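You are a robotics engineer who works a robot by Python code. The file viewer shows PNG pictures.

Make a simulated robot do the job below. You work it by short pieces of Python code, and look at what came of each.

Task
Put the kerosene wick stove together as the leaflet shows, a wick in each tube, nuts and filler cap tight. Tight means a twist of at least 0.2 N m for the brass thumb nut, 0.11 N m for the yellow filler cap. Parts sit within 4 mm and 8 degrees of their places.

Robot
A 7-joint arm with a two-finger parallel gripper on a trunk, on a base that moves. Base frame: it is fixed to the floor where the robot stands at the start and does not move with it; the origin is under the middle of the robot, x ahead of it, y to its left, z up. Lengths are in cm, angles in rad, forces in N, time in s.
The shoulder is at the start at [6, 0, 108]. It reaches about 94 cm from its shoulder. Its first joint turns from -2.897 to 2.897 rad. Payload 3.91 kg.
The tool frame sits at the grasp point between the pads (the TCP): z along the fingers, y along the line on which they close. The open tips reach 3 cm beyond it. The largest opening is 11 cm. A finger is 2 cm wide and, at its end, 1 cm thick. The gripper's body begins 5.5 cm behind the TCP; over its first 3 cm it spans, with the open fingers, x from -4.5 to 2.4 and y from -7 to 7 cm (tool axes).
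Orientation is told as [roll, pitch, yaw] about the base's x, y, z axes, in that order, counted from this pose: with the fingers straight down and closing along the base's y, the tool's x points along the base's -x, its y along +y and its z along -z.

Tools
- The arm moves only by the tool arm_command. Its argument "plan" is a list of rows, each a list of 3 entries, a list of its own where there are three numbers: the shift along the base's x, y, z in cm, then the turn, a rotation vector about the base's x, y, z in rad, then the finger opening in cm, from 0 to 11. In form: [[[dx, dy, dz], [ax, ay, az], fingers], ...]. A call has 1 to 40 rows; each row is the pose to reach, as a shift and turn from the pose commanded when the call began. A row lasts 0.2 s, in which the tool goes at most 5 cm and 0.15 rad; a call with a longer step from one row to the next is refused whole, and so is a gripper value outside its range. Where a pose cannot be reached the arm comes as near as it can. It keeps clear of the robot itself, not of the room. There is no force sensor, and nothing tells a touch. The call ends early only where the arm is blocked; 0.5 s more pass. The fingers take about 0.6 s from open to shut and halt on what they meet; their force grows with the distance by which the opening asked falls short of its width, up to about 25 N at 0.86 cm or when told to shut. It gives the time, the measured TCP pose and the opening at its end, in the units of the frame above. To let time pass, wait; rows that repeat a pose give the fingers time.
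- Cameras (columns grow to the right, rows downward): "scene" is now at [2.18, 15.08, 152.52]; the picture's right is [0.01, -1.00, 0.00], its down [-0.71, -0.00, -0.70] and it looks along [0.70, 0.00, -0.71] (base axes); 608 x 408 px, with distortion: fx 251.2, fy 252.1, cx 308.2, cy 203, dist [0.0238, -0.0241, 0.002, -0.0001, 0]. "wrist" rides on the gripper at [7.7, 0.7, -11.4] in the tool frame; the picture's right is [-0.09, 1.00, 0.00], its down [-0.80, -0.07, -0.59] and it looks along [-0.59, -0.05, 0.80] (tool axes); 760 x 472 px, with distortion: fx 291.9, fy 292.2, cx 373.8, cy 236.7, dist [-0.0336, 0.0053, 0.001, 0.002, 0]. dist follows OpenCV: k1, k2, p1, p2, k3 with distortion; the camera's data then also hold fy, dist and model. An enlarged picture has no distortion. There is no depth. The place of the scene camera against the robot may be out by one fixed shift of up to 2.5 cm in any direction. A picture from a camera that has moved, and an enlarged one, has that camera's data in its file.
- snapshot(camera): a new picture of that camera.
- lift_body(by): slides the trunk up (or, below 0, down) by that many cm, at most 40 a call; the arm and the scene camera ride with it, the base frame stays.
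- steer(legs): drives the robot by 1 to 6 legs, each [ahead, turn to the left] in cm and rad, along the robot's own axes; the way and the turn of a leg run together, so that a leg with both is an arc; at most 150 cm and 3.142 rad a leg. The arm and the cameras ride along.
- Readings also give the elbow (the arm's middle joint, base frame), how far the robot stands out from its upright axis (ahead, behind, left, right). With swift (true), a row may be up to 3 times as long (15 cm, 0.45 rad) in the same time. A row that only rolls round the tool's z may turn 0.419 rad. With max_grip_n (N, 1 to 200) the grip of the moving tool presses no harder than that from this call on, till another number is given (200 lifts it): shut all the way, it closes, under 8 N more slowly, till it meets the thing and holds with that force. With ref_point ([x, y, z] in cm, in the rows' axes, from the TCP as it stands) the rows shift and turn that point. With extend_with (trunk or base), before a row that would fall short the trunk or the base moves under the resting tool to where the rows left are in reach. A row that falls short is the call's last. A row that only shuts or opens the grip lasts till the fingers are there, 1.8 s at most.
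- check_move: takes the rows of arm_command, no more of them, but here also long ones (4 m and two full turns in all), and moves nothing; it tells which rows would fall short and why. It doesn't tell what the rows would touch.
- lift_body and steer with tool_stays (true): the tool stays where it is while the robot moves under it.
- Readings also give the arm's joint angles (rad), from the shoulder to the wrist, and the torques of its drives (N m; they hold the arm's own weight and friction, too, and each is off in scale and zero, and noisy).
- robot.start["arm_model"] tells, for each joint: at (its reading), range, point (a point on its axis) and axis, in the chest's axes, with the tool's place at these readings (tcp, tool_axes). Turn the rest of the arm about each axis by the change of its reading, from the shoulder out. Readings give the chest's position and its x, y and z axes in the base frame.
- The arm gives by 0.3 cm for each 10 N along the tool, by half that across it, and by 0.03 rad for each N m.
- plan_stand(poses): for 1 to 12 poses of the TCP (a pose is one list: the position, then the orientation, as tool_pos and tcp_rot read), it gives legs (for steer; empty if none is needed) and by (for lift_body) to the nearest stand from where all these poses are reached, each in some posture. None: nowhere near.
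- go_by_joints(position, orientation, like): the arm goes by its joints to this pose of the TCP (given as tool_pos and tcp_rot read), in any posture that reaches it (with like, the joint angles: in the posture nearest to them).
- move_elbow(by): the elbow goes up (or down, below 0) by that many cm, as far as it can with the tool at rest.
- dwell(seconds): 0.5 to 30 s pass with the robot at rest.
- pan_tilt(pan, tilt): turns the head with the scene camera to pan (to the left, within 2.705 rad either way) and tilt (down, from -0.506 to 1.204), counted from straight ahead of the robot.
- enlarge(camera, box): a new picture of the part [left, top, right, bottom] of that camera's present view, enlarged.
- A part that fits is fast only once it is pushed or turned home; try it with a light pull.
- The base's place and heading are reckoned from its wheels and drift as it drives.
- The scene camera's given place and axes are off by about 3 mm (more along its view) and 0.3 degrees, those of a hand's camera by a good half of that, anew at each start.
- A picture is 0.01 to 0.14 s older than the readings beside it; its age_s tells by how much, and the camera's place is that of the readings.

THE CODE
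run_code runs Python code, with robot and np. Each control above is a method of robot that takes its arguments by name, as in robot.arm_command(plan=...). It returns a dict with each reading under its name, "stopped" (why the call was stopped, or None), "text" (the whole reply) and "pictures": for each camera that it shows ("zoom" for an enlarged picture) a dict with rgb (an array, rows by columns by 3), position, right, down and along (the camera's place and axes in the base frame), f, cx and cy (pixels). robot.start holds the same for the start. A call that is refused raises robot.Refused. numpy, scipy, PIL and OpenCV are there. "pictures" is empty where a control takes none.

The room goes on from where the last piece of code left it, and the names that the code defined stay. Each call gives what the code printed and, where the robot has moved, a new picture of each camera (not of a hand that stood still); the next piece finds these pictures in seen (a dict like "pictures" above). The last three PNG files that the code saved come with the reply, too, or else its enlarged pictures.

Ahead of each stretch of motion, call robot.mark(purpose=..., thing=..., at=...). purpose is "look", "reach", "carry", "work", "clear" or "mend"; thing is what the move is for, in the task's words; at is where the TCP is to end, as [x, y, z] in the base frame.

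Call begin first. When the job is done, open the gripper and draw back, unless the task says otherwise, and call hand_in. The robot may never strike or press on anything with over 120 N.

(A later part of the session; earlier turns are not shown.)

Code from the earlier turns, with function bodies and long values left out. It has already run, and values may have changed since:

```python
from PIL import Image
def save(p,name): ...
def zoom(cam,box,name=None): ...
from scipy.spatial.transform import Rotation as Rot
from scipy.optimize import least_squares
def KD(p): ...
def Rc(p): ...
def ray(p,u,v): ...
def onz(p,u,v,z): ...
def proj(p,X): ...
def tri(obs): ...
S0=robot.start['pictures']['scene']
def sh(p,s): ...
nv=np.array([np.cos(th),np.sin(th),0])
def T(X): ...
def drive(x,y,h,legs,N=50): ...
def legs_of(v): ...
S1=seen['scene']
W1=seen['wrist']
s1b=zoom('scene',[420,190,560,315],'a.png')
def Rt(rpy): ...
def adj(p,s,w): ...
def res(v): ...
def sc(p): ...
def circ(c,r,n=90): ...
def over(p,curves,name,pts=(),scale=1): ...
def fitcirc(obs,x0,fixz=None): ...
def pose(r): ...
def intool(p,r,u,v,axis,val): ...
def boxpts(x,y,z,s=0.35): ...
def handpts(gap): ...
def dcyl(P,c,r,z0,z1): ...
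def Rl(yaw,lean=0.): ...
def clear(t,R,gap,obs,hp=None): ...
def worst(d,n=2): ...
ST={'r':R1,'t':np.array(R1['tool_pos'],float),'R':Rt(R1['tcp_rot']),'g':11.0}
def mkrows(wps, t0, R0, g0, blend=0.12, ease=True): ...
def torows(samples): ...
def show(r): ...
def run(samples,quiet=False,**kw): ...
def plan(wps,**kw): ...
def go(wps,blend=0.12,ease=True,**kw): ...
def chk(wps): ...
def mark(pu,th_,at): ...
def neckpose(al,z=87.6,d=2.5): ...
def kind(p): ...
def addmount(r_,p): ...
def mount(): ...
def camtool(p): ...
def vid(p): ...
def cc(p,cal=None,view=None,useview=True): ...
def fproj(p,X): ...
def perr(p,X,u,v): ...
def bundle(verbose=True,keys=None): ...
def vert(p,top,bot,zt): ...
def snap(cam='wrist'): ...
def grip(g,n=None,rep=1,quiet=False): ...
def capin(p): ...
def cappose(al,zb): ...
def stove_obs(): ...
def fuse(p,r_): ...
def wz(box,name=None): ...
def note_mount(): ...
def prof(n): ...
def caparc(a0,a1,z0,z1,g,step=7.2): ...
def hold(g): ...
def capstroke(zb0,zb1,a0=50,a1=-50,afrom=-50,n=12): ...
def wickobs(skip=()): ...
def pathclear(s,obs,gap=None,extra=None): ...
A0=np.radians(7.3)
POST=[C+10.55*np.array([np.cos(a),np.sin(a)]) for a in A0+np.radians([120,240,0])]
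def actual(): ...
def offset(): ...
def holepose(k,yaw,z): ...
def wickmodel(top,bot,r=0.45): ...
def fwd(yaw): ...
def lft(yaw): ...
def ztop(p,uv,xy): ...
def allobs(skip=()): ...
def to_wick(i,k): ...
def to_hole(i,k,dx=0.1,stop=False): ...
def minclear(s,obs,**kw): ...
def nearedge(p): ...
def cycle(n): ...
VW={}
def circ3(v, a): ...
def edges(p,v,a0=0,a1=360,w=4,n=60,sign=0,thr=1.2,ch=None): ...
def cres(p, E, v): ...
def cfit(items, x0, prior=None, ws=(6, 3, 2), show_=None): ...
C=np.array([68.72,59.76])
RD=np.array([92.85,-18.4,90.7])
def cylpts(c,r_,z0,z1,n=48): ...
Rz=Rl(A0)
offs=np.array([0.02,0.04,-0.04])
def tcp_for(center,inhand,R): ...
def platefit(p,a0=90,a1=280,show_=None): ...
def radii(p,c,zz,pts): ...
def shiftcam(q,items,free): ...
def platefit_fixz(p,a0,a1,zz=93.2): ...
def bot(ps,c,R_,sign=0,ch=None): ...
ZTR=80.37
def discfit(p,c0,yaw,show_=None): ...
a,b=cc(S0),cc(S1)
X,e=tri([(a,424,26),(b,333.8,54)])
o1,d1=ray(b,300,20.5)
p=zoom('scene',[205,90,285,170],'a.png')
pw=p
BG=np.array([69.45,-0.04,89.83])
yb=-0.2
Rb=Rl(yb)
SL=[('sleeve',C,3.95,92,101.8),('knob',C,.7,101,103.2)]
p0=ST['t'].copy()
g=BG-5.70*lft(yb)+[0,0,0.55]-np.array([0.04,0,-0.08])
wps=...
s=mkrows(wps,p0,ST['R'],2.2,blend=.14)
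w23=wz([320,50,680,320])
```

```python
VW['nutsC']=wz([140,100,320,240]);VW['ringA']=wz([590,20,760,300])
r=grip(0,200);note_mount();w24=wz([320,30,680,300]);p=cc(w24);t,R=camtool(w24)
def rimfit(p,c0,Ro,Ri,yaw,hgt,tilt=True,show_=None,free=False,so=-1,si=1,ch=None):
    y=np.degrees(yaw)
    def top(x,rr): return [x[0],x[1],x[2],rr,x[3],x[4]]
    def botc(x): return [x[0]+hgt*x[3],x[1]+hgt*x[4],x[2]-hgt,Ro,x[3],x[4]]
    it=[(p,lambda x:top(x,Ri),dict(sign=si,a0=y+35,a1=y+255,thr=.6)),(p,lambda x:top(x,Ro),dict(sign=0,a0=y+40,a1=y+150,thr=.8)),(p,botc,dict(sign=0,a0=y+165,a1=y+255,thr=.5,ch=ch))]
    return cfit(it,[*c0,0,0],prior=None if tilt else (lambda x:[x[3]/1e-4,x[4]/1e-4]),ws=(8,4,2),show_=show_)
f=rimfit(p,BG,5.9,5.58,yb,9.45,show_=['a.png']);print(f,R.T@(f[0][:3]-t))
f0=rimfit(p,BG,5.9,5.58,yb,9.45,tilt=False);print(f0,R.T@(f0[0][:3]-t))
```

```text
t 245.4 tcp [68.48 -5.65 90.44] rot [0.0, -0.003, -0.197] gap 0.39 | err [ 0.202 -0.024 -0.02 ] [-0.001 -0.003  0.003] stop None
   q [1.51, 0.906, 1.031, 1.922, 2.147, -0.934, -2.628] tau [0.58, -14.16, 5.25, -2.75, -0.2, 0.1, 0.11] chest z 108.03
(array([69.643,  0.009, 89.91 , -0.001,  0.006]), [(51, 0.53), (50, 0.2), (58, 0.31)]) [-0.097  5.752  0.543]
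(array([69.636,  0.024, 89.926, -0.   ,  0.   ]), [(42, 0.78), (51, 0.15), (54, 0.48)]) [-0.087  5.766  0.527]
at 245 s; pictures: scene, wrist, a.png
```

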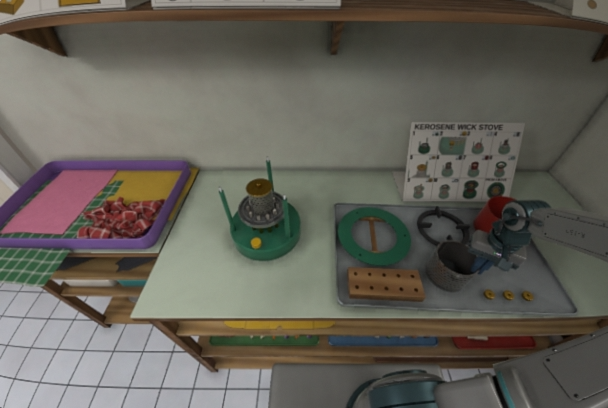

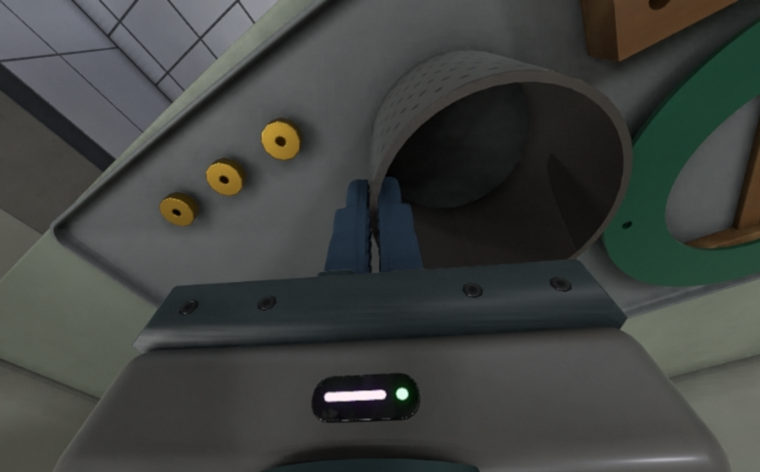

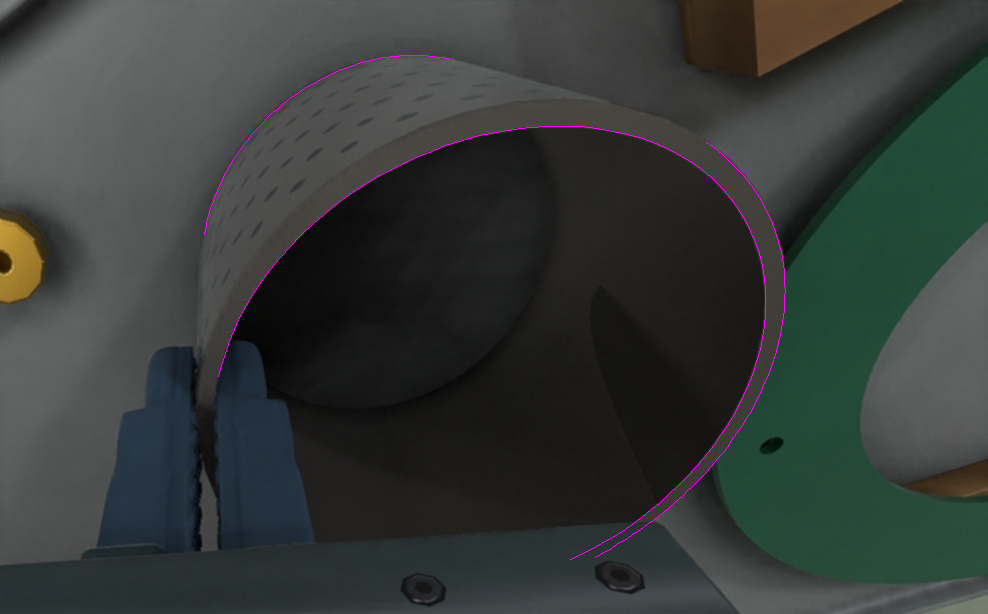

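```python
INH=np.array([-0.09,5.76,9.98]);held=cylpts(INH[:2],5.9,.5,9.98,72)
tt=tcp_for([*C,94.65],INH,Rz)-offs;p0=ST['t']
wps=[(np.r_[p0[:2],97],None,0,2.6),(p0+[2,8,15],Rl(-.15),0),(tcp_for([75,44,106.5],INH,Rz),Rz,0),(tt+[0,0,11.3],Rz,0,3.0),(tt+[0,0,2.5],Rz,0,2.4),(tt,Rz,0,1.2)]
s=plan(wps,blend=.16);print(len(s),minclear(s,allobs()+SL,gap=.4,extra=held));chk([(w[0],ST['R'] if w[1] is None else w[1]) for w in wps])
print([ (round(p[2],1),c) for (p,_,_),c in zip(s,pathclear(s,allobs()+SL,gap=.4,extra=held))][14:])
```

```text
30 [('fing-sleeve', 0.65), ('fing-sleeve', 0.65), ('fing-sleeve', 0.77)]
every row is in reach
[(np.float64(114.4), ('held-post1', 9.37)), (np.float64(115.5), ('held-post1', 7.18)), (np.float64(116.2), ('held-stud1', 5.2)), (np.float64(116.3), ('held-stud1', 3.37)), (np.float64(116.3), ('held-stud1', 2.02)), (np.float64(116.2), ('held-stud1', 1.53)), (np.float64(116.1), ('held-stud1', 1.99)), (np.float64(115.7), ('held-stud1', 3.13)), (np.float64(114.4), ('held-sleeve', 3.04)), (np.float64(112.3), ('held-sleeve', 1.95)), (np.float64(109.9), ('held-sleeve', 1.91)), (np.float64(107.8), ('held-sleeve', 1.91)), (np.float64(106.2), ('fing-sleeve', 1.58)), (np.float64(105.2), ('fing-sleeve', 0.77)), (np.float64(104.8), ('fing-sleeve', 0.65)), (np.float64(104.7), ('fing-sleeve', 0.65))]
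at 245 s; pictures: scene, wrist
```

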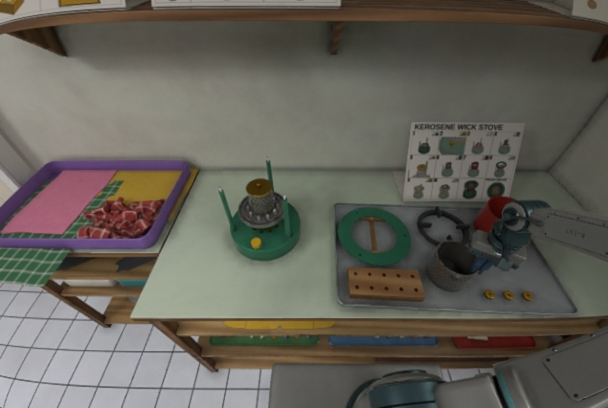

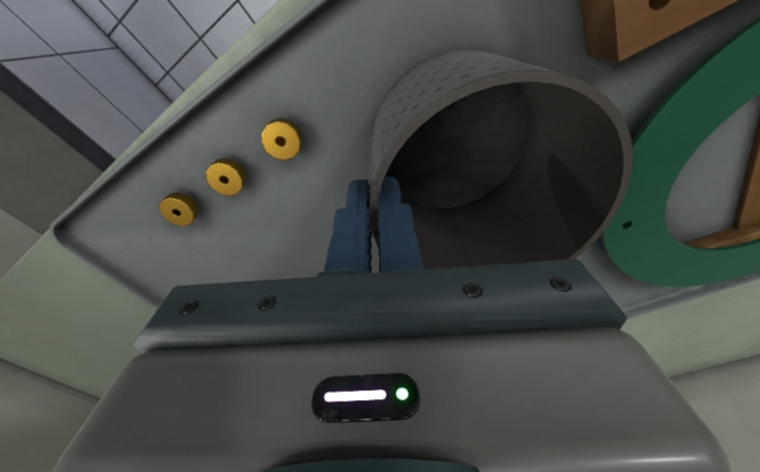

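```python
tt=tcp_for([*C,95.1],INH,Rz)-offs
wps=[(np.r_[p0[:2],97],None,0,2.6),(p0+[2,8,15],Rl(-.15),0),(tcp_for([76,45,107],INH,Rz),Rz,0),(tt+[0,0,11.2],Rz,0,3.0),(tt+[0,0,2.5],Rz,0,2.4),(tt,Rz,0,1.3)]
mark('carry','outer perforated sleeve',tt-[0,0,2.65])
r=go(wps,blend=.16)
note_mount();w25=wz([300,10,680,300]);p=cc(w25);t,R=camtool(w25)
f=rimfit(p,t+R@[-.09,5.76,.53],5.9,5.58,A0,9.45,show_=['a.png']);print(f,R.T@(f[0][:3]-t));x=f[0];print('bottom',x[:2]+9.45*x[3:5],x[2]-9.45)
print('plate',platefit(p,150,290,show_=['b.png']))
s18=zoom('scene',[230,165,296,225],'c.png')
```

```text
t 251.6 tcp [ 69.39  53.97 105.21] rot [0.002, 0.003, 0.128] gap 0.39 | err [ 0.047 -0.025  0.09 ] [0.002 0.003 0.001] stop None
   q [0.22, 0.892, 1.155, 1.417, 2.327, -1.356, -2.021] tau [0.85, -16.05, 5.72, -4.01, -0.02, 0.13, 0.0] chest z 107.96
(array([ 68.792,  59.688, 104.747,  -0.014,  -0.003]), [(54, 0.5), (52, 0.24), (54, 0.23)]) [-0.119  5.711  0.48 ]
bottom [68.664 59.664] 95.29652808662188
plate (array([68.631, 59.691, 93.172]), [(60, 0.27), (56, 0.25), (60, 0.24)])
at 252 s; pictures: scene, wrist, a.png, b.png, c.png
```

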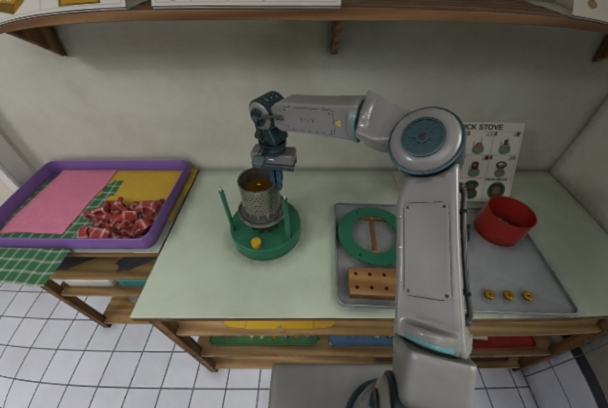

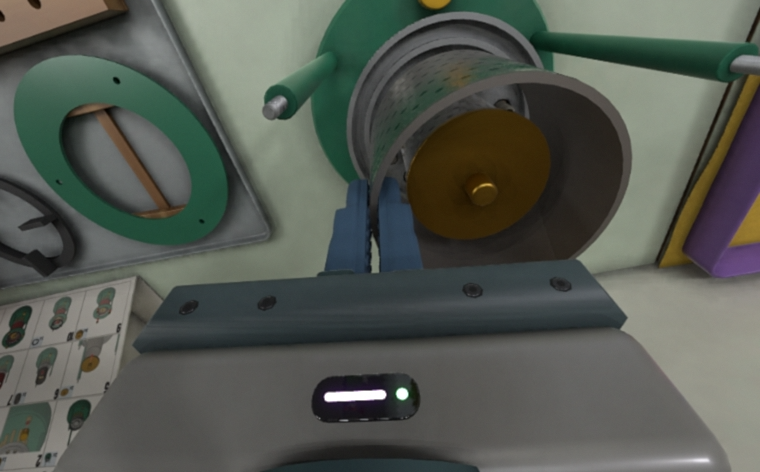

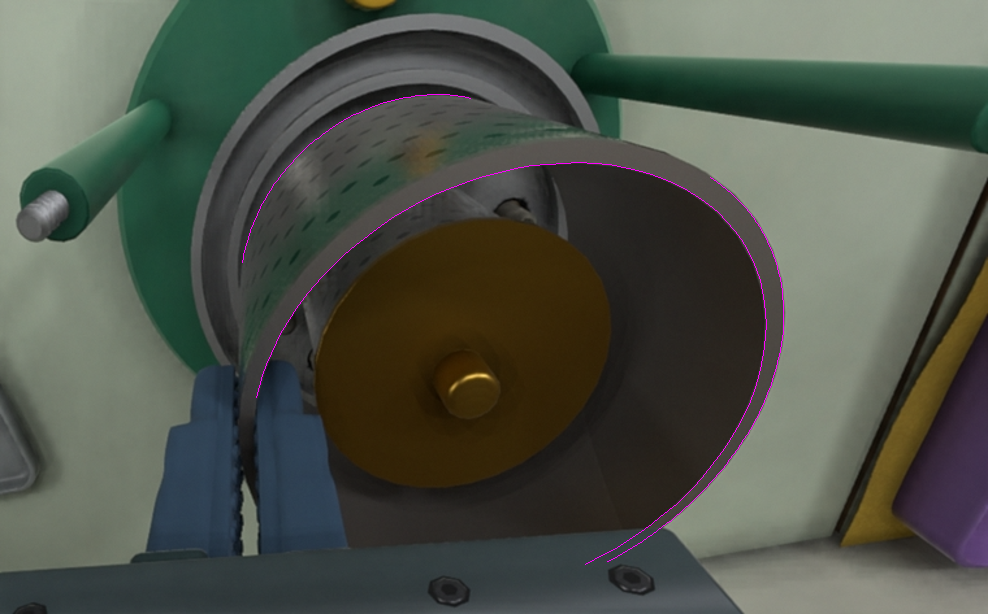

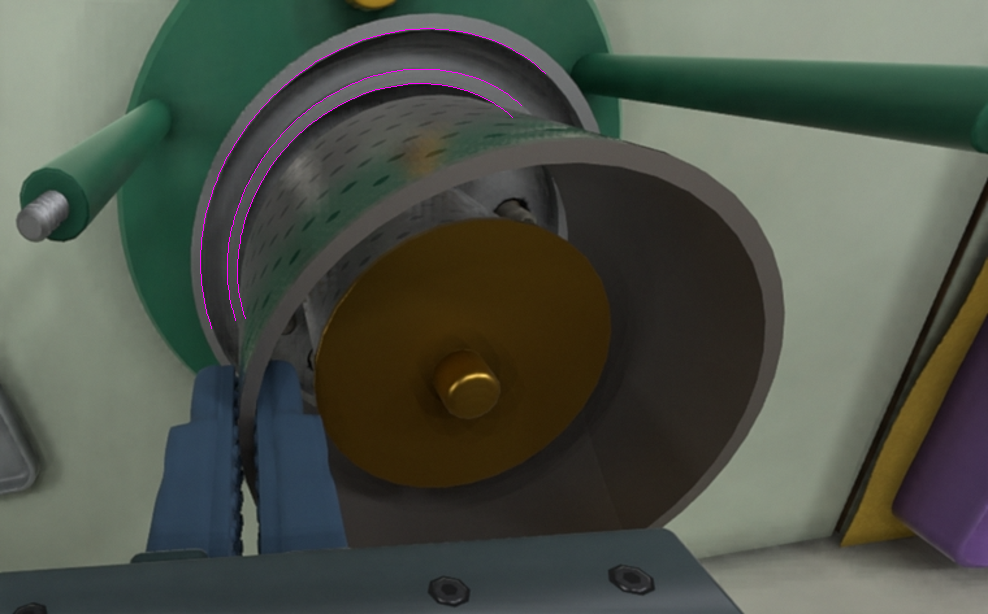

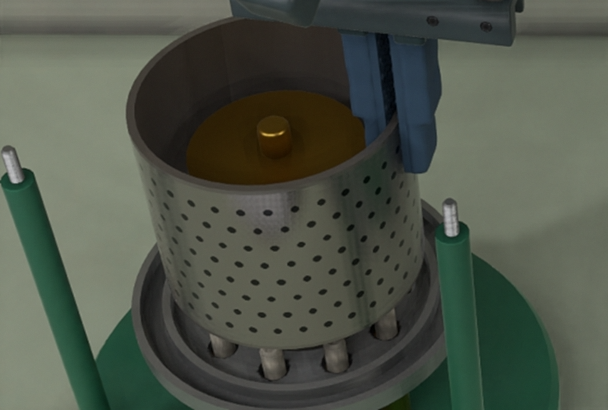

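```python
def moveabout(pivot,rotvec,shift):
    M=Rot.from_rotvec(rotvec).as_matrix();t=ST['t'];a=camtool(fuse(snap(),ST['r']))[0]
    return t+(M-np.eye(3))@(a-np.array(pivot))+np.array(shift),M@ST['R']
piv=[68.664,59.664,95.3]
ta,Ra=moveabout(piv,[0.002,-0.009,0],[-0.03,0.03,-1.2])
mark('work','outer perforated sleeve',ta-[0,0,1.7])
r=go([(ta,Ra,0,1.0),(ta-[0,0,1.68],Ra,0,0.6)])
note_mount();w25=wz([300,10,680,300]);p=cc(w25);t,R=camtool(w25)
f=rimfit(p,t+R@[-.11,5.72,.5],5.9,5.58,A0,9.45,show_=['a.png']);print(f,R.T@(f[0][:3]-t));x=f[0];print('bottom',x[:2]+9.45*x[3:5],x[2]-9.45)
print('plate',platefit(p,150,290))
s18=zoom('scene',[230,175,296,225],'c.png')
```

```text
t 253.1 tcp [ 69.42  53.93 102.43] rot [0.003, -0.007, 0.127] gap 0.39 | err [ 0.197 -0.075  0.195] [ 0.002  0.002 -0.   ] stop None
   q [0.223, 0.916, 1.136, 1.464, 2.293, -1.295, -1.993] tau [-0.65, -14.04, 4.78, -3.18, -0.1, 0.01, 0.09] chest z 107.97
(array([ 68.816,  59.646, 101.984,  -0.008,   0.003]), [(51, 0.47), (52, 0.24), (50, 0.62)]) [-0.119  5.707  0.48 ]
bottom [68.736 59.674] 92.53426218848662
plate (array([68.794, 59.709, 93.173]), [(60, 0.27), (56, 0.25), (60, 0.24)])
at 253 s; pictures: scene, wrist, a.png, c.png
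```

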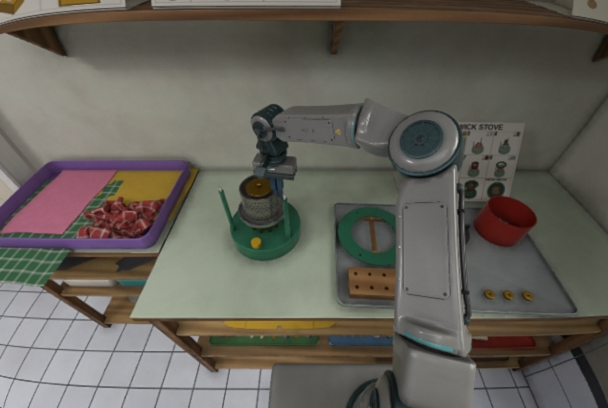

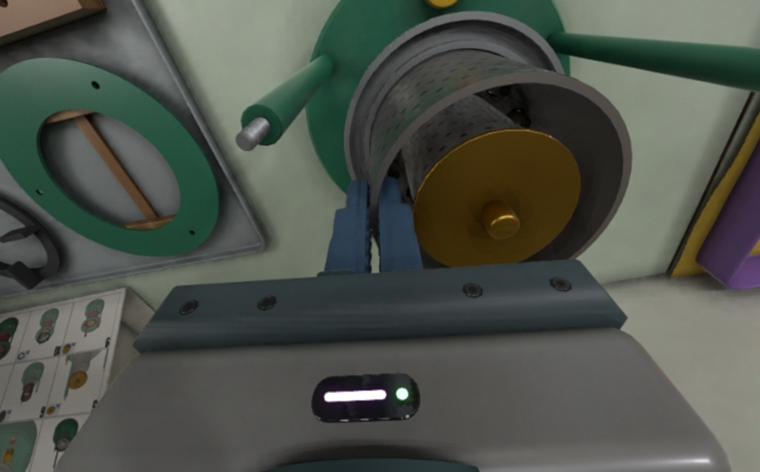

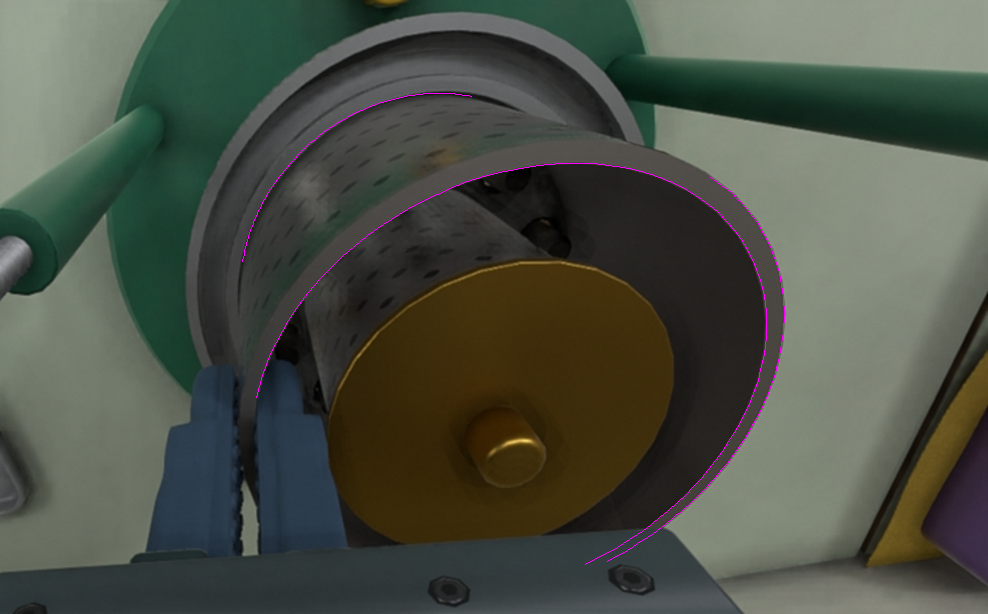

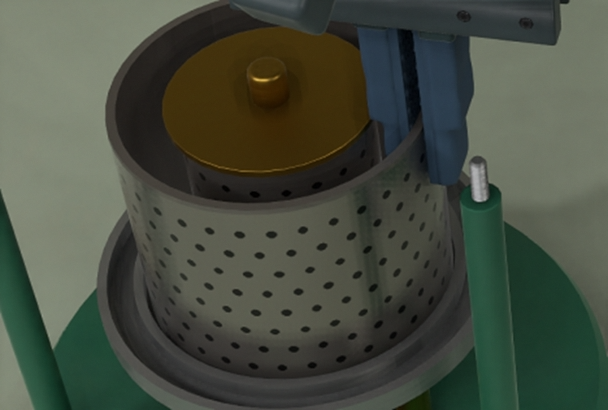

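```python
red=[-.7,.7,.3]
it=[(cc(s1b),lambda x:x[:4],dict(a0=-100,a1=70,ch=red)),(cc(W1),lambda x:x[:4],dict(a0=-100,a1=70,ch=red)),(cc(s1b),lambda x:[x[0],x[1],x[4],x[3]],dict(a0=110,a1=200,ch=red)),(cc(W1),lambda x:[x[0],x[1],x[4],x[3]],dict(a0=90,a1=190,ch=red)),
 (cc(VW['redA']),lambda x:[x[0],x[1],x[4],x[3]],dict(a0=140,a1=235,ch=red)),(cc(VW['redA']),lambda x:[x[0],x[1],x[2],x[5]],dict(a0=150,a1=200,sign=1,thr=.4)),(cc(s1b),lambda x:[x[0],x[1],x[2],x[5]],dict(a0=110,a1=220,sign=1,thr=.4))]
rd=cfit(it,[92.85,-18.4,90.7,7.28,80.37,6.98],ws=(10,4,2),show_=['a.png',None,'b.png']);print(rd)
p=zoom('scene',[468,190,545,250],'c.png')
x=rd[0];print(cfit([(cc(p),lambda y:[*y[:2],x[2],y[2]],dict(a0=-100,a1=70,ch=red)),(cc(p),lambda y:[*y[:2],x[2],y[3]],dict(a0=110,a1=220,sign=1,thr=.4))],[*x[:2],7.28,6.98]))
```

```text
(array([ 93.24 , -18.734,  90.365,   7.237,  80.311,   6.839]), [(56, 0.3), (60, 0.73), (42, 0.25), (60, 0.02), (44, 0.03), (20, 0.12), (58, 0.2)])
(array([ 93.228, -18.647,   7.29 ,   6.914]), [(60, 0.26), (60, 0.24)])
at 253 s; pictures: a.png, b.png, c.png
```

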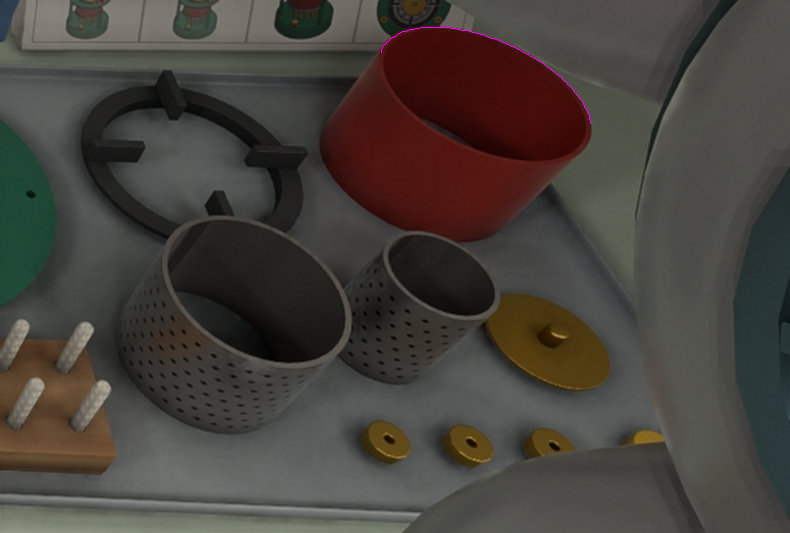

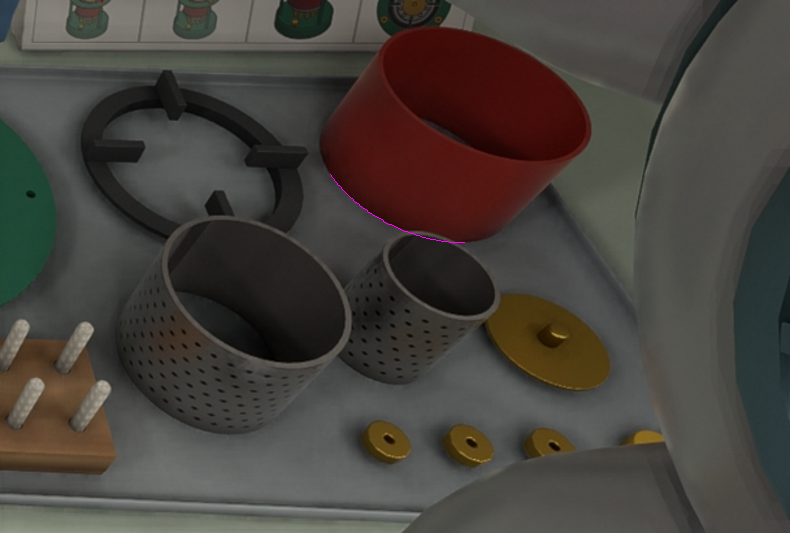

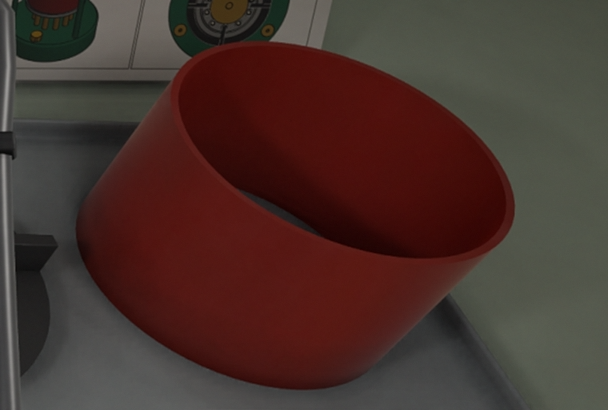

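```python
RD=np.array([93.23,-18.7,90.37])
p0=ST['t']+[0.08,0,0.16]+0.16*lft(A0)
mark('clear','outer perforated sleeve',p0+[0,0,3.5])
r=run([(p0,Ra,0),(p0,Ra,0),(p0,Ra,0.95)]);note_mount();w26=wz([300,10,680,300]);p=cc(w26);t,R=camtool(w26)
f=rimfit(p,t+R@[-.11,5.72,.5],5.9,5.56,A0,9.45,tilt=False);print(f);print('plate',platefit(p,150,290))
yr=-1.9;Rr=Rl(yr);g=RD-7.05*lft(yr)+[0,0,3-1.8]-np.array([0.05,0,-0.06])
SL=[('big',C,5.95,92,102),('knob',C,.7,101,103.2)];TRAY=[]
wps=[(p0+[0,0,3.6],None,0.95,2.0),([73,44,108],Rl(-0.1),2.2),(g+[-1,4,9],Rl(yr+.1),2.2),(g+[0,0,4],Rr,2.2,2.6),(g,Rr,2.2,1.6)]
s=plan(wps,blend=.14);print(len(s),minclear(s[3:],allobs()+SL));chk([(w[0],ST['R'] if w[1] is None else w[1]) for w in wps])
```

```text
t 254.1 tcp [ 69.34  54.28 102.31] rot [0.002, -0.007, 0.129] gap 0.98 | err [ 0.057  0.116 -0.085] [0.001 0.002 0.002] stop None
   q [0.213, 0.922, 1.133, 1.456, 2.292, -1.3, -1.993] tau [0.81, -16.12, 5.57, -3.68, -0.1, 0.1, 0.08] chest z 107.96
(array([ 68.616,  59.843, 102.027,  -0.007,  -0.   ]), [(49, 0.25), (51, 0.22), (45, 0.21)])
plate (array([68.677, 59.766, 93.163]), [(60, 0.48), (55, 0.25), (59, 0.24)])
28 [('fing-big', 1.37), ('fing-big', 4.16), ('fing-post1', 6.98)]
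every row is in reach
at 254 s; pictures: scene, wrist, 375_zoom.png
```

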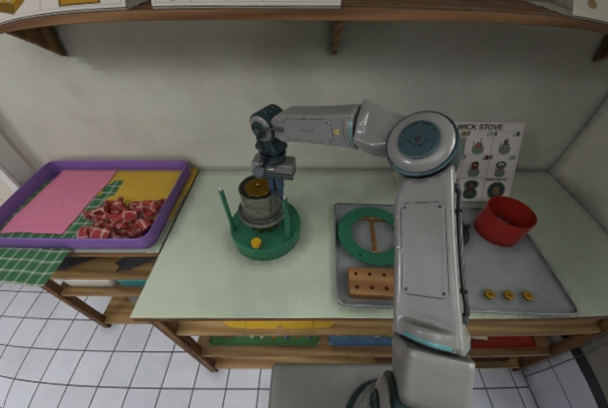

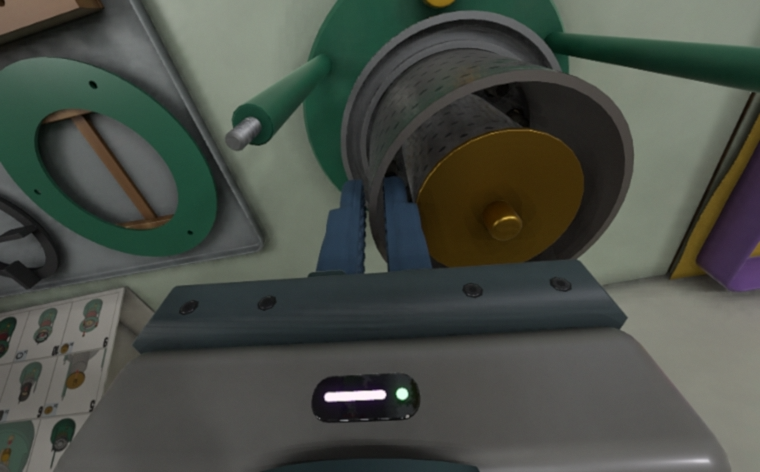

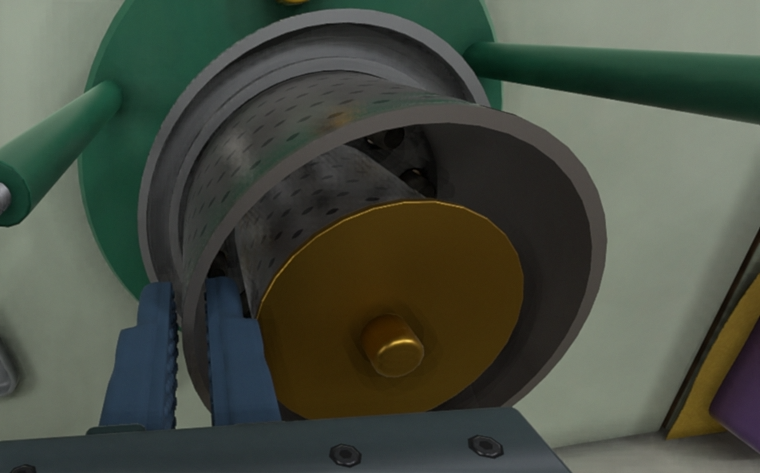

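```python
mark('reach','red casing',g)
r=run(s)
W16=note_mount();w27=wz([300,0,760,300]);p=cc(w27);t,R=camtool(w27)
over(p,[circ(RD,7.26),circ(RD,6.9),circ([*RD[:2],ZTR],7.26)],'a.png',scale=1.3);s16=zoom('scene',[230,172,296,226],'b.png')
def redfit(p,c0,yaw,tilt=True,show_=None,Ro=7.26,Ri=6.9,hgt=10.0):
    y=np.degrees(yaw)
    def top(x,rr): return [x[0],x[1],x[2],rr,x[3],x[4]]
    def botc(x): return [x[0]+hgt*x[3],x[1]+hgt*x[4],x[2]-hgt,Ro,x[3],x[4]]
    it=[(p,lambda x:top(x,Ri),dict(sign=1,a0=y+150,a1=y+255,thr=.4)),(p,lambda x:top(x,Ro),dict(ch=red,a0=y+40,a1=y+140,thr=.8)),(p,botc,dict(a0=y+175,a1=y+258,thr=.5,ch=red))]
    return cfit(it,[*c0,0,0],prior=None if tilt else (lambda x:[x[3]/1e-5,x[4]/1e-5]),ws=(10,4,2),show_=show_)
f=redfit(p,RD,yr);print(f,R.T@(f[0][:3]-t))
```

```text
t 259.9 tcp [ 86.7  -16.35  91.43] rot [-0.002, -0.004, -1.893] gap 2.2 | err [ 0.191  0.071 -0.2  ] [-0.003  0.003  0.007] stop None
   q [1.045, 1.18, 0.696, 0.88, 2.468, -1.265, -1.461] tau [0.2, -20.95, 3.39, -4.19, -0.16, 0.09, 0.09] chest z 107.97
(array([ 93.24 , -18.618,  90.43 ,   0.   ,   0.   ]), [(48, 0.2), (56, 0.0), (60, 0.01)]) [-0.143  7.023  0.994]
at 260 s; pictures: scene, wrist, a.png, b.png
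```

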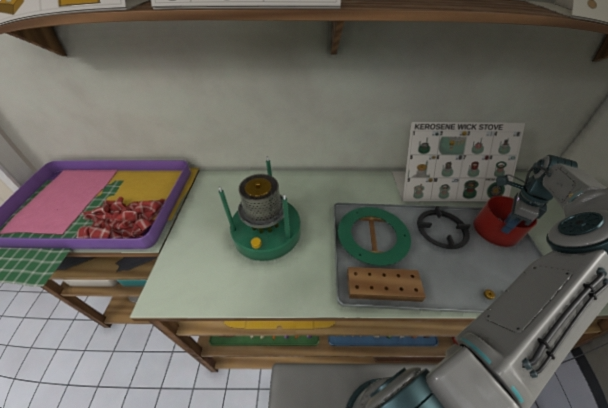

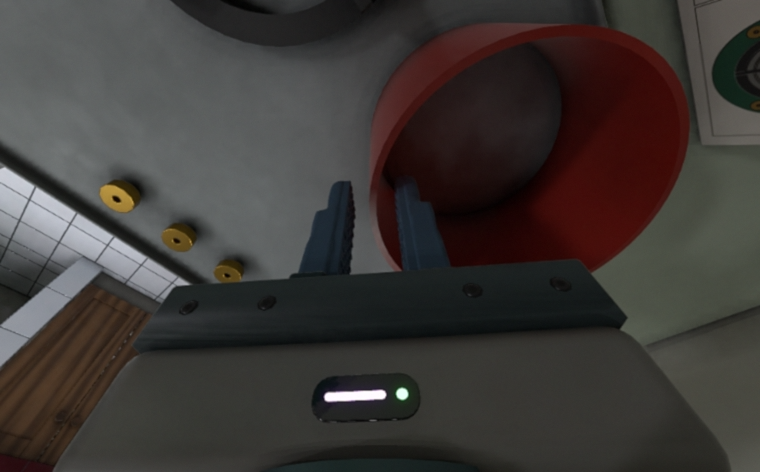

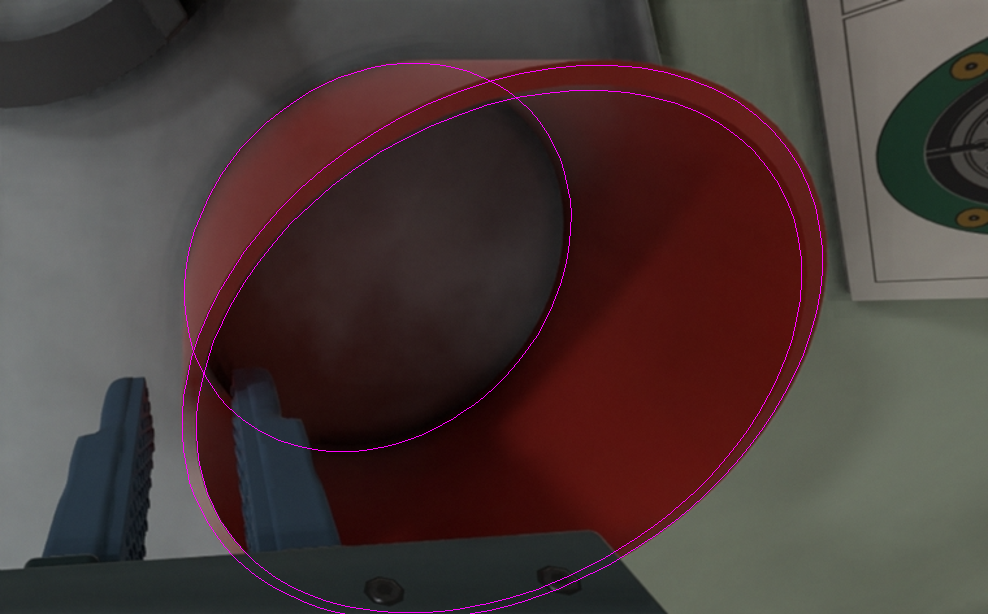

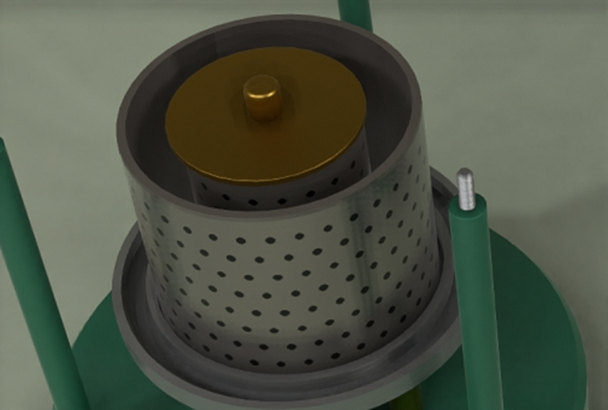

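```python
def cfit(items,x0,prior=None,ws=(6,3,2),show_=None):
    x=np.array(x0,float)
    for w in ws:
        Es=[edges(p,f(x),w=w,**kw) for p,f,kw in items]
        def F(y):
            e=np.concatenate([cres(p,E,f(y))/.7 for (p,f,kw),E in zip(items,Es)])
            return e if prior is None else np.r_[e,prior(y)]
        def J(y):
            f0=F(y);return np.array([(F(y+2e-4*d)-f0)/2e-4 for d in np.eye(len(y))]).T
        x=least_squares(F,x,jac=J,loss='soft_l1' if w>4 else 'cauchy',x_scale='jac').x
    rs=[(len(E),round(float(np.median(abs(cres(p,E,f(x))))),2) if len(E) else None) for (p,f,kw),E in zip(items,Es)]
    if show_:
        ps=[]
        for p,_,_ in items:
            if not any(p is q for q in ps): ps.append(p)
        for p,name in zip(ps,show_):
            if name: over(p,[circ3(f(x),np.radians(np.linspace(kw.get('a0',0),kw.get('a1',360),80))) for q,f,kw in items if q is p],name,scale=1.3)
    return x,rs
VW['nutsD']=wz([85,165,265,295])
r=grip(0,200);note_mount();w28=wz([300,0,760,300]);p=cc(w28);t,R=camtool(w28)
f=redfit(p,RD,yr);print(f,R.T@(f[0][:3]-t));TOPR=R.T@(f[0][:3]-t)
INH=TOPR+[0,0,10];held=cylpts(INH[:2],7.26,TOPR[2],INH[2],90)
tt=tcp_for([*C,94.6],INH,Rz)-offs;p0=ST['t']
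wps=[(np.r_[p0[:2],97],None,0,2.2),(p0+[-4,7,14],Rl(-1.6),0,3.5),(tcp_for([76,43,107],INH,Rl(0)),Rl(0),0,3.5),(tt+[0,0,12],Rz,0,2.8),(tt+[0,0,8.5],Rz,0,1.8),(tt+[0,0,2.5],Rz,0,2.0),(tt,Rz,0,1.3)]
s=plan(wps,blend=.16);print(len(s));chk([(w[0],ST['R'] if w[1] is None else w[1]) for w in wps])
print([ (round(float(p[2]),1),c) for (p,_,_),c in zip(s,pathclear(s,allobs()+SL,gap=.4,extra=held))][14:])
```

```text
t 260.5 tcp [ 86.7  -16.36  91.47] rot [-0.002, -0.003, -1.904] gap 0.16 | err [ 0.191  0.061 -0.16 ] [-0.002  0.003 -0.004] stop None
   q [1.045, 1.18, 0.695, 0.878, 2.468, -1.267, -1.452] tau [0.2, -21.28, 3.68, -4.27, -0.06, 0.15, 0.03] chest z 107.97
(array([ 93.242, -18.601,  90.446,  -0.002,   0.   ]), [(50, 0.14), (57, 0.02), (60, 0.02)]) [-0.032  7.03   1.022]
37
every row is in reach
[(112.1, ('far', 99)), (113.0, ('far', 99)), (113.9, ('far', 99)), (114.8, ('held-post1', 17.12)), (115.7, ('held-post1', 13.76)), (116.6, ('held-post1', 10.59)), (117.4, ('held-stud1', 7.76)), (117.8, ('held-stud1', 5.28)), (117.9, ('held-stud1', 3.34)), (117.9, ('held-stud1', 2.05)), (117.8, ('held-stud1', 1.62)), (117.8, ('held-stud1', 1.56)), (117.7, ('held-stud1', 1.74)), (117.2, ('held-stud1', 2.37)), (116.1, ('held-stud1', 2.77)), (114.4, ('held-big', 1.88)), (112.5, ('held-big', 1.27)), (110.6, ('held-big', 1.27)), (108.8, ('held-big', 1.27)), (107.3, ('held-big', 1.27)), (106.2, ('fing-big', 1.22)), (105.8, ('fing-big', 0.75)), (105.7, ('fing-big', 0.66))]
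at 261 s; pictures: scene, wrist, 383_zoom.png, 386_zoom.png
```

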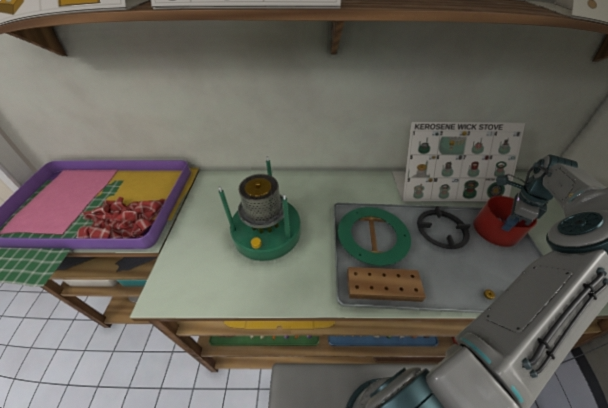

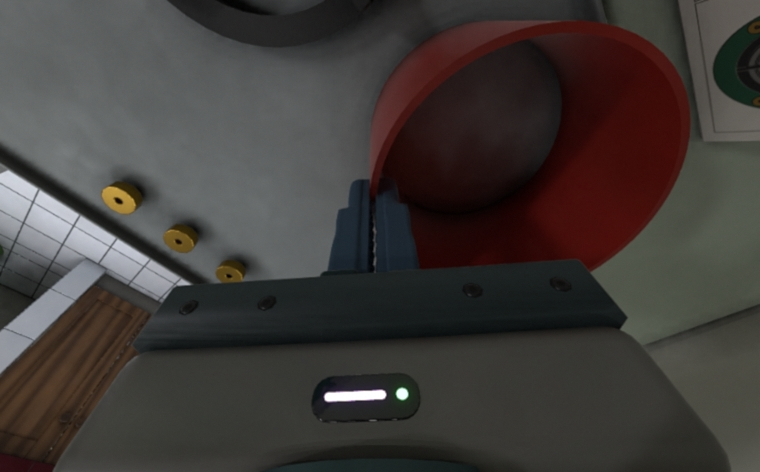

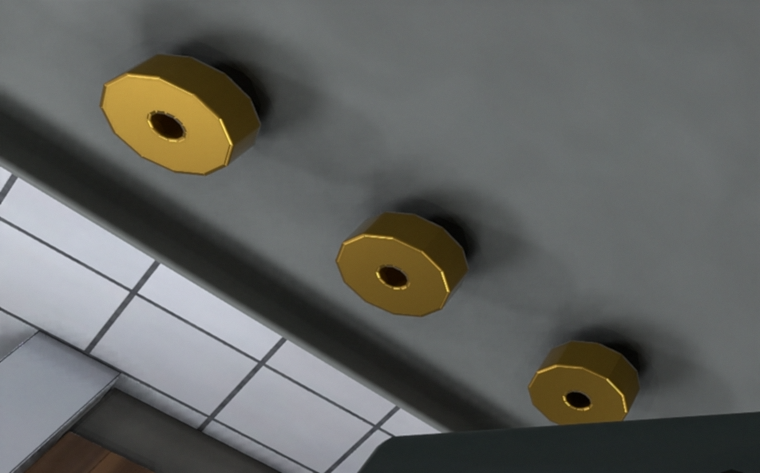

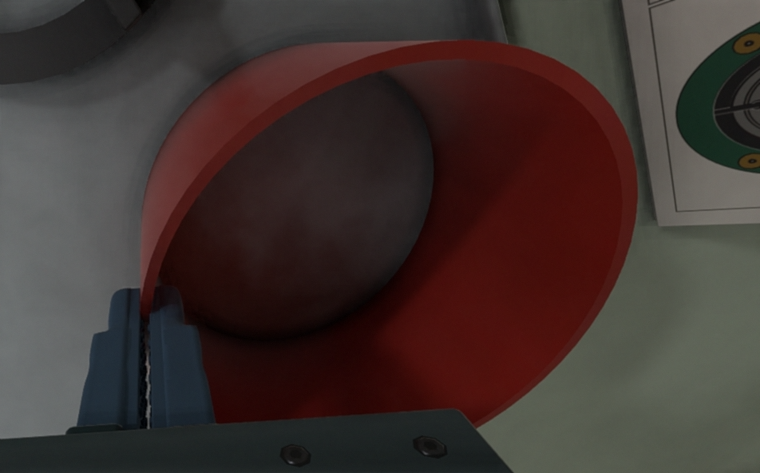

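```python
mark('carry','red casing',tt-[0,0,2.1])
r=go([(np.r_[p0[:2],95.5],None,0,1.6)])
note_mount();w29=wz([300,0,760,300]);p=cc(w29);t,R=camtool(w29)
f=redfit(p,t+R@TOPR,yr,show_=['a.png']);print(f,R.T@(f[0][:3]-t), f[0][3:5]@fwd(yr)[:2],f[0][3:5]@lft(yr)[:2])
```

```text
t 262.2 tcp [ 86.47 -16.37  95.31] rot [-0.003, 0.001, -1.902] gap 0.16 | err [-0.039  0.051 -0.19 ] [ 0.002  0.003 -0.002] stop None
   q [1.037, 1.129, 0.681, 0.853, 2.515, -1.321, -1.477] tau [-0.22, -21.13, 3.53, -4.79, -0.07, 0.14, 0.03] chest z 108.03
(array([ 93.158, -18.628,  94.218,  -0.012,   0.01 ]), [(29, 0.48), (57, 0.23), (60, 0.02)]) [-0.033  7.104  1.064] -0.005650110296593256 -0.014903689622962861
at 262 s; pictures: scene, wrist, a.png
```

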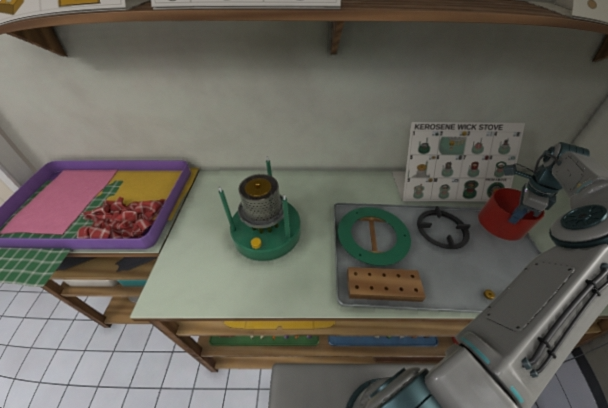

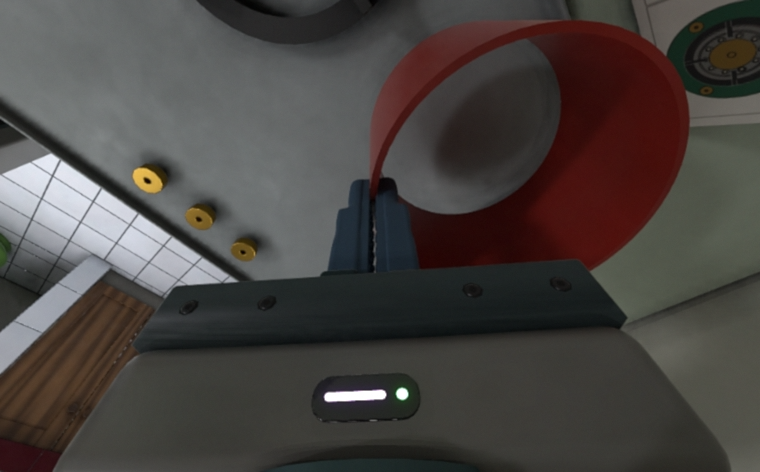

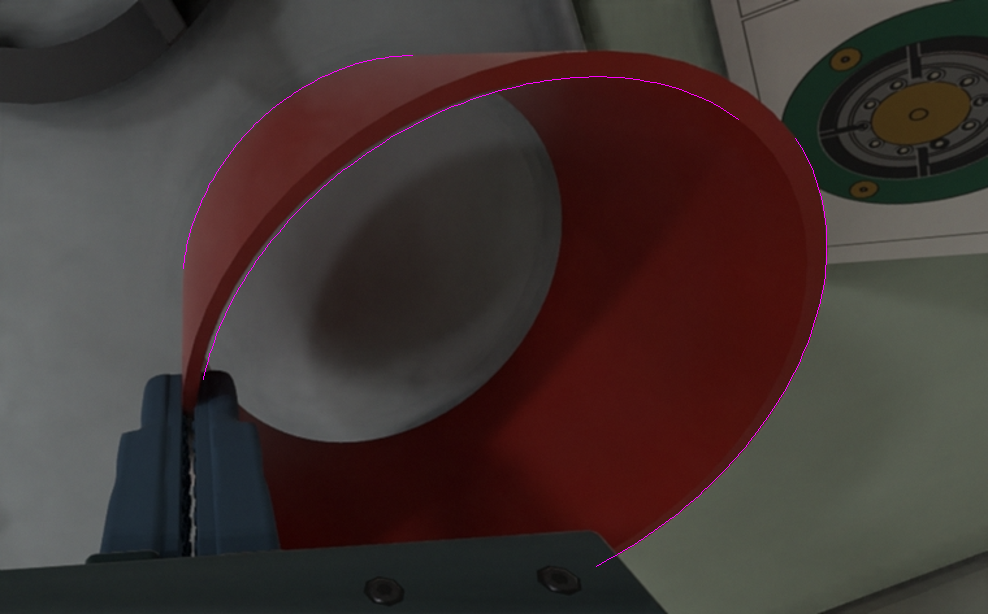

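```python
def redfit(p,c0,yaw,show_=None,Ro=7.26,Ri=6.9,hgt=10.0):
    y=np.degrees(yaw)
    def top(x,rr): return [x[0],x[1],x[2],rr,x[3],x[4]]
    def botc(x): return [x[0]+hgt*x[3],x[1]+hgt*x[4],x[2]-hgt,Ro,x[3],x[4]]
    it=[(p,lambda x:top(x,Ri),dict(ch=[.7,-.7,-.3] and red,a0=y+205,a1=y+255,thr=.6)),(p,lambda x:top(x,Ro),dict(ch=red,a0=y+40,a1=y+170,thr=.8)),(p,botc,dict(a0=y+180,a1=y+258,thr=.5,ch=red))]
    it[0][2]['ch']=[.7,-.7,-.3]
    return cfit(it,[*c0,0,0],ws=(10,4,2),show_=show_)
f=redfit(p,t+R@TOPR,yr);print(f,R.T@(f[0][:3]-t), f[0][3:5]@fwd(yr)[:2],f[0][3:5]@lft(yr)[:2])
tt=tt-0.04*lft(A0)
wps=[(np.r_[p0[:2],98],None,0,2.5),(p0+[-4,7,14],Rl(-1.6),0,3.5),(tcp_for([76,43,107],INH,Rl(0)),Rl(0),0,3.5),(tt+[0,0,12],Rz,0,2.8),(tt+[0,0,8.5],Rz,0,1.8),(tt+[0,0,2.5],Rz,0,2.0),(tt,Rz,0,1.3)]
r=go(wps,blend=.16)
note_mount();w30=wz([300,0,760,300]);p=cc(w30);t,R=camtool(w30)
f=redfit(p,t+R@TOPR,A0,show_=['a.png']);print(f,R.T@(f[0][:3]-t));x=f[0];print('bottom',x[:2]+10*x[3:5],x[2]-10)
s19=zoom('scene',[230,165,296,225],'c.png')
w31=wz([330,0,560,160]);save(w31,'b.png')
```

```text
(array([ 93.082, -18.578,  94.227,  -0.002,   0.006]), [(60, 0.01), (57, 0.02), (60, 0.02)]) [-0.011  7.016  1.054] -0.004586926812523061 -0.004184609433974381
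t 269.5 tcp [ 69.61  52.7  105.72] rot [0.002, 0.004, 0.13] gap 0.16 | err [ 0.043 -0.003  0.058] [0.001 0.004 0.003] stop None
   q [0.262, 0.888, 1.187, 1.44, 2.32, -1.363, -2.026] tau [-0.07, -15.87, 5.83, -4.03, 0.05, 0.11, 0.08] chest z 107.96
(array([ 68.757,  59.577, 104.922,  -0.025,  -0.025]), [(35, 0.51), (53, 0.45), (30, 0.68)]) [-0.043  6.898  0.801]
bottom [68.51  59.323] 94.9220879688306
at 270 s; pictures: scene, wrist, a.png, c.png, b.png
```

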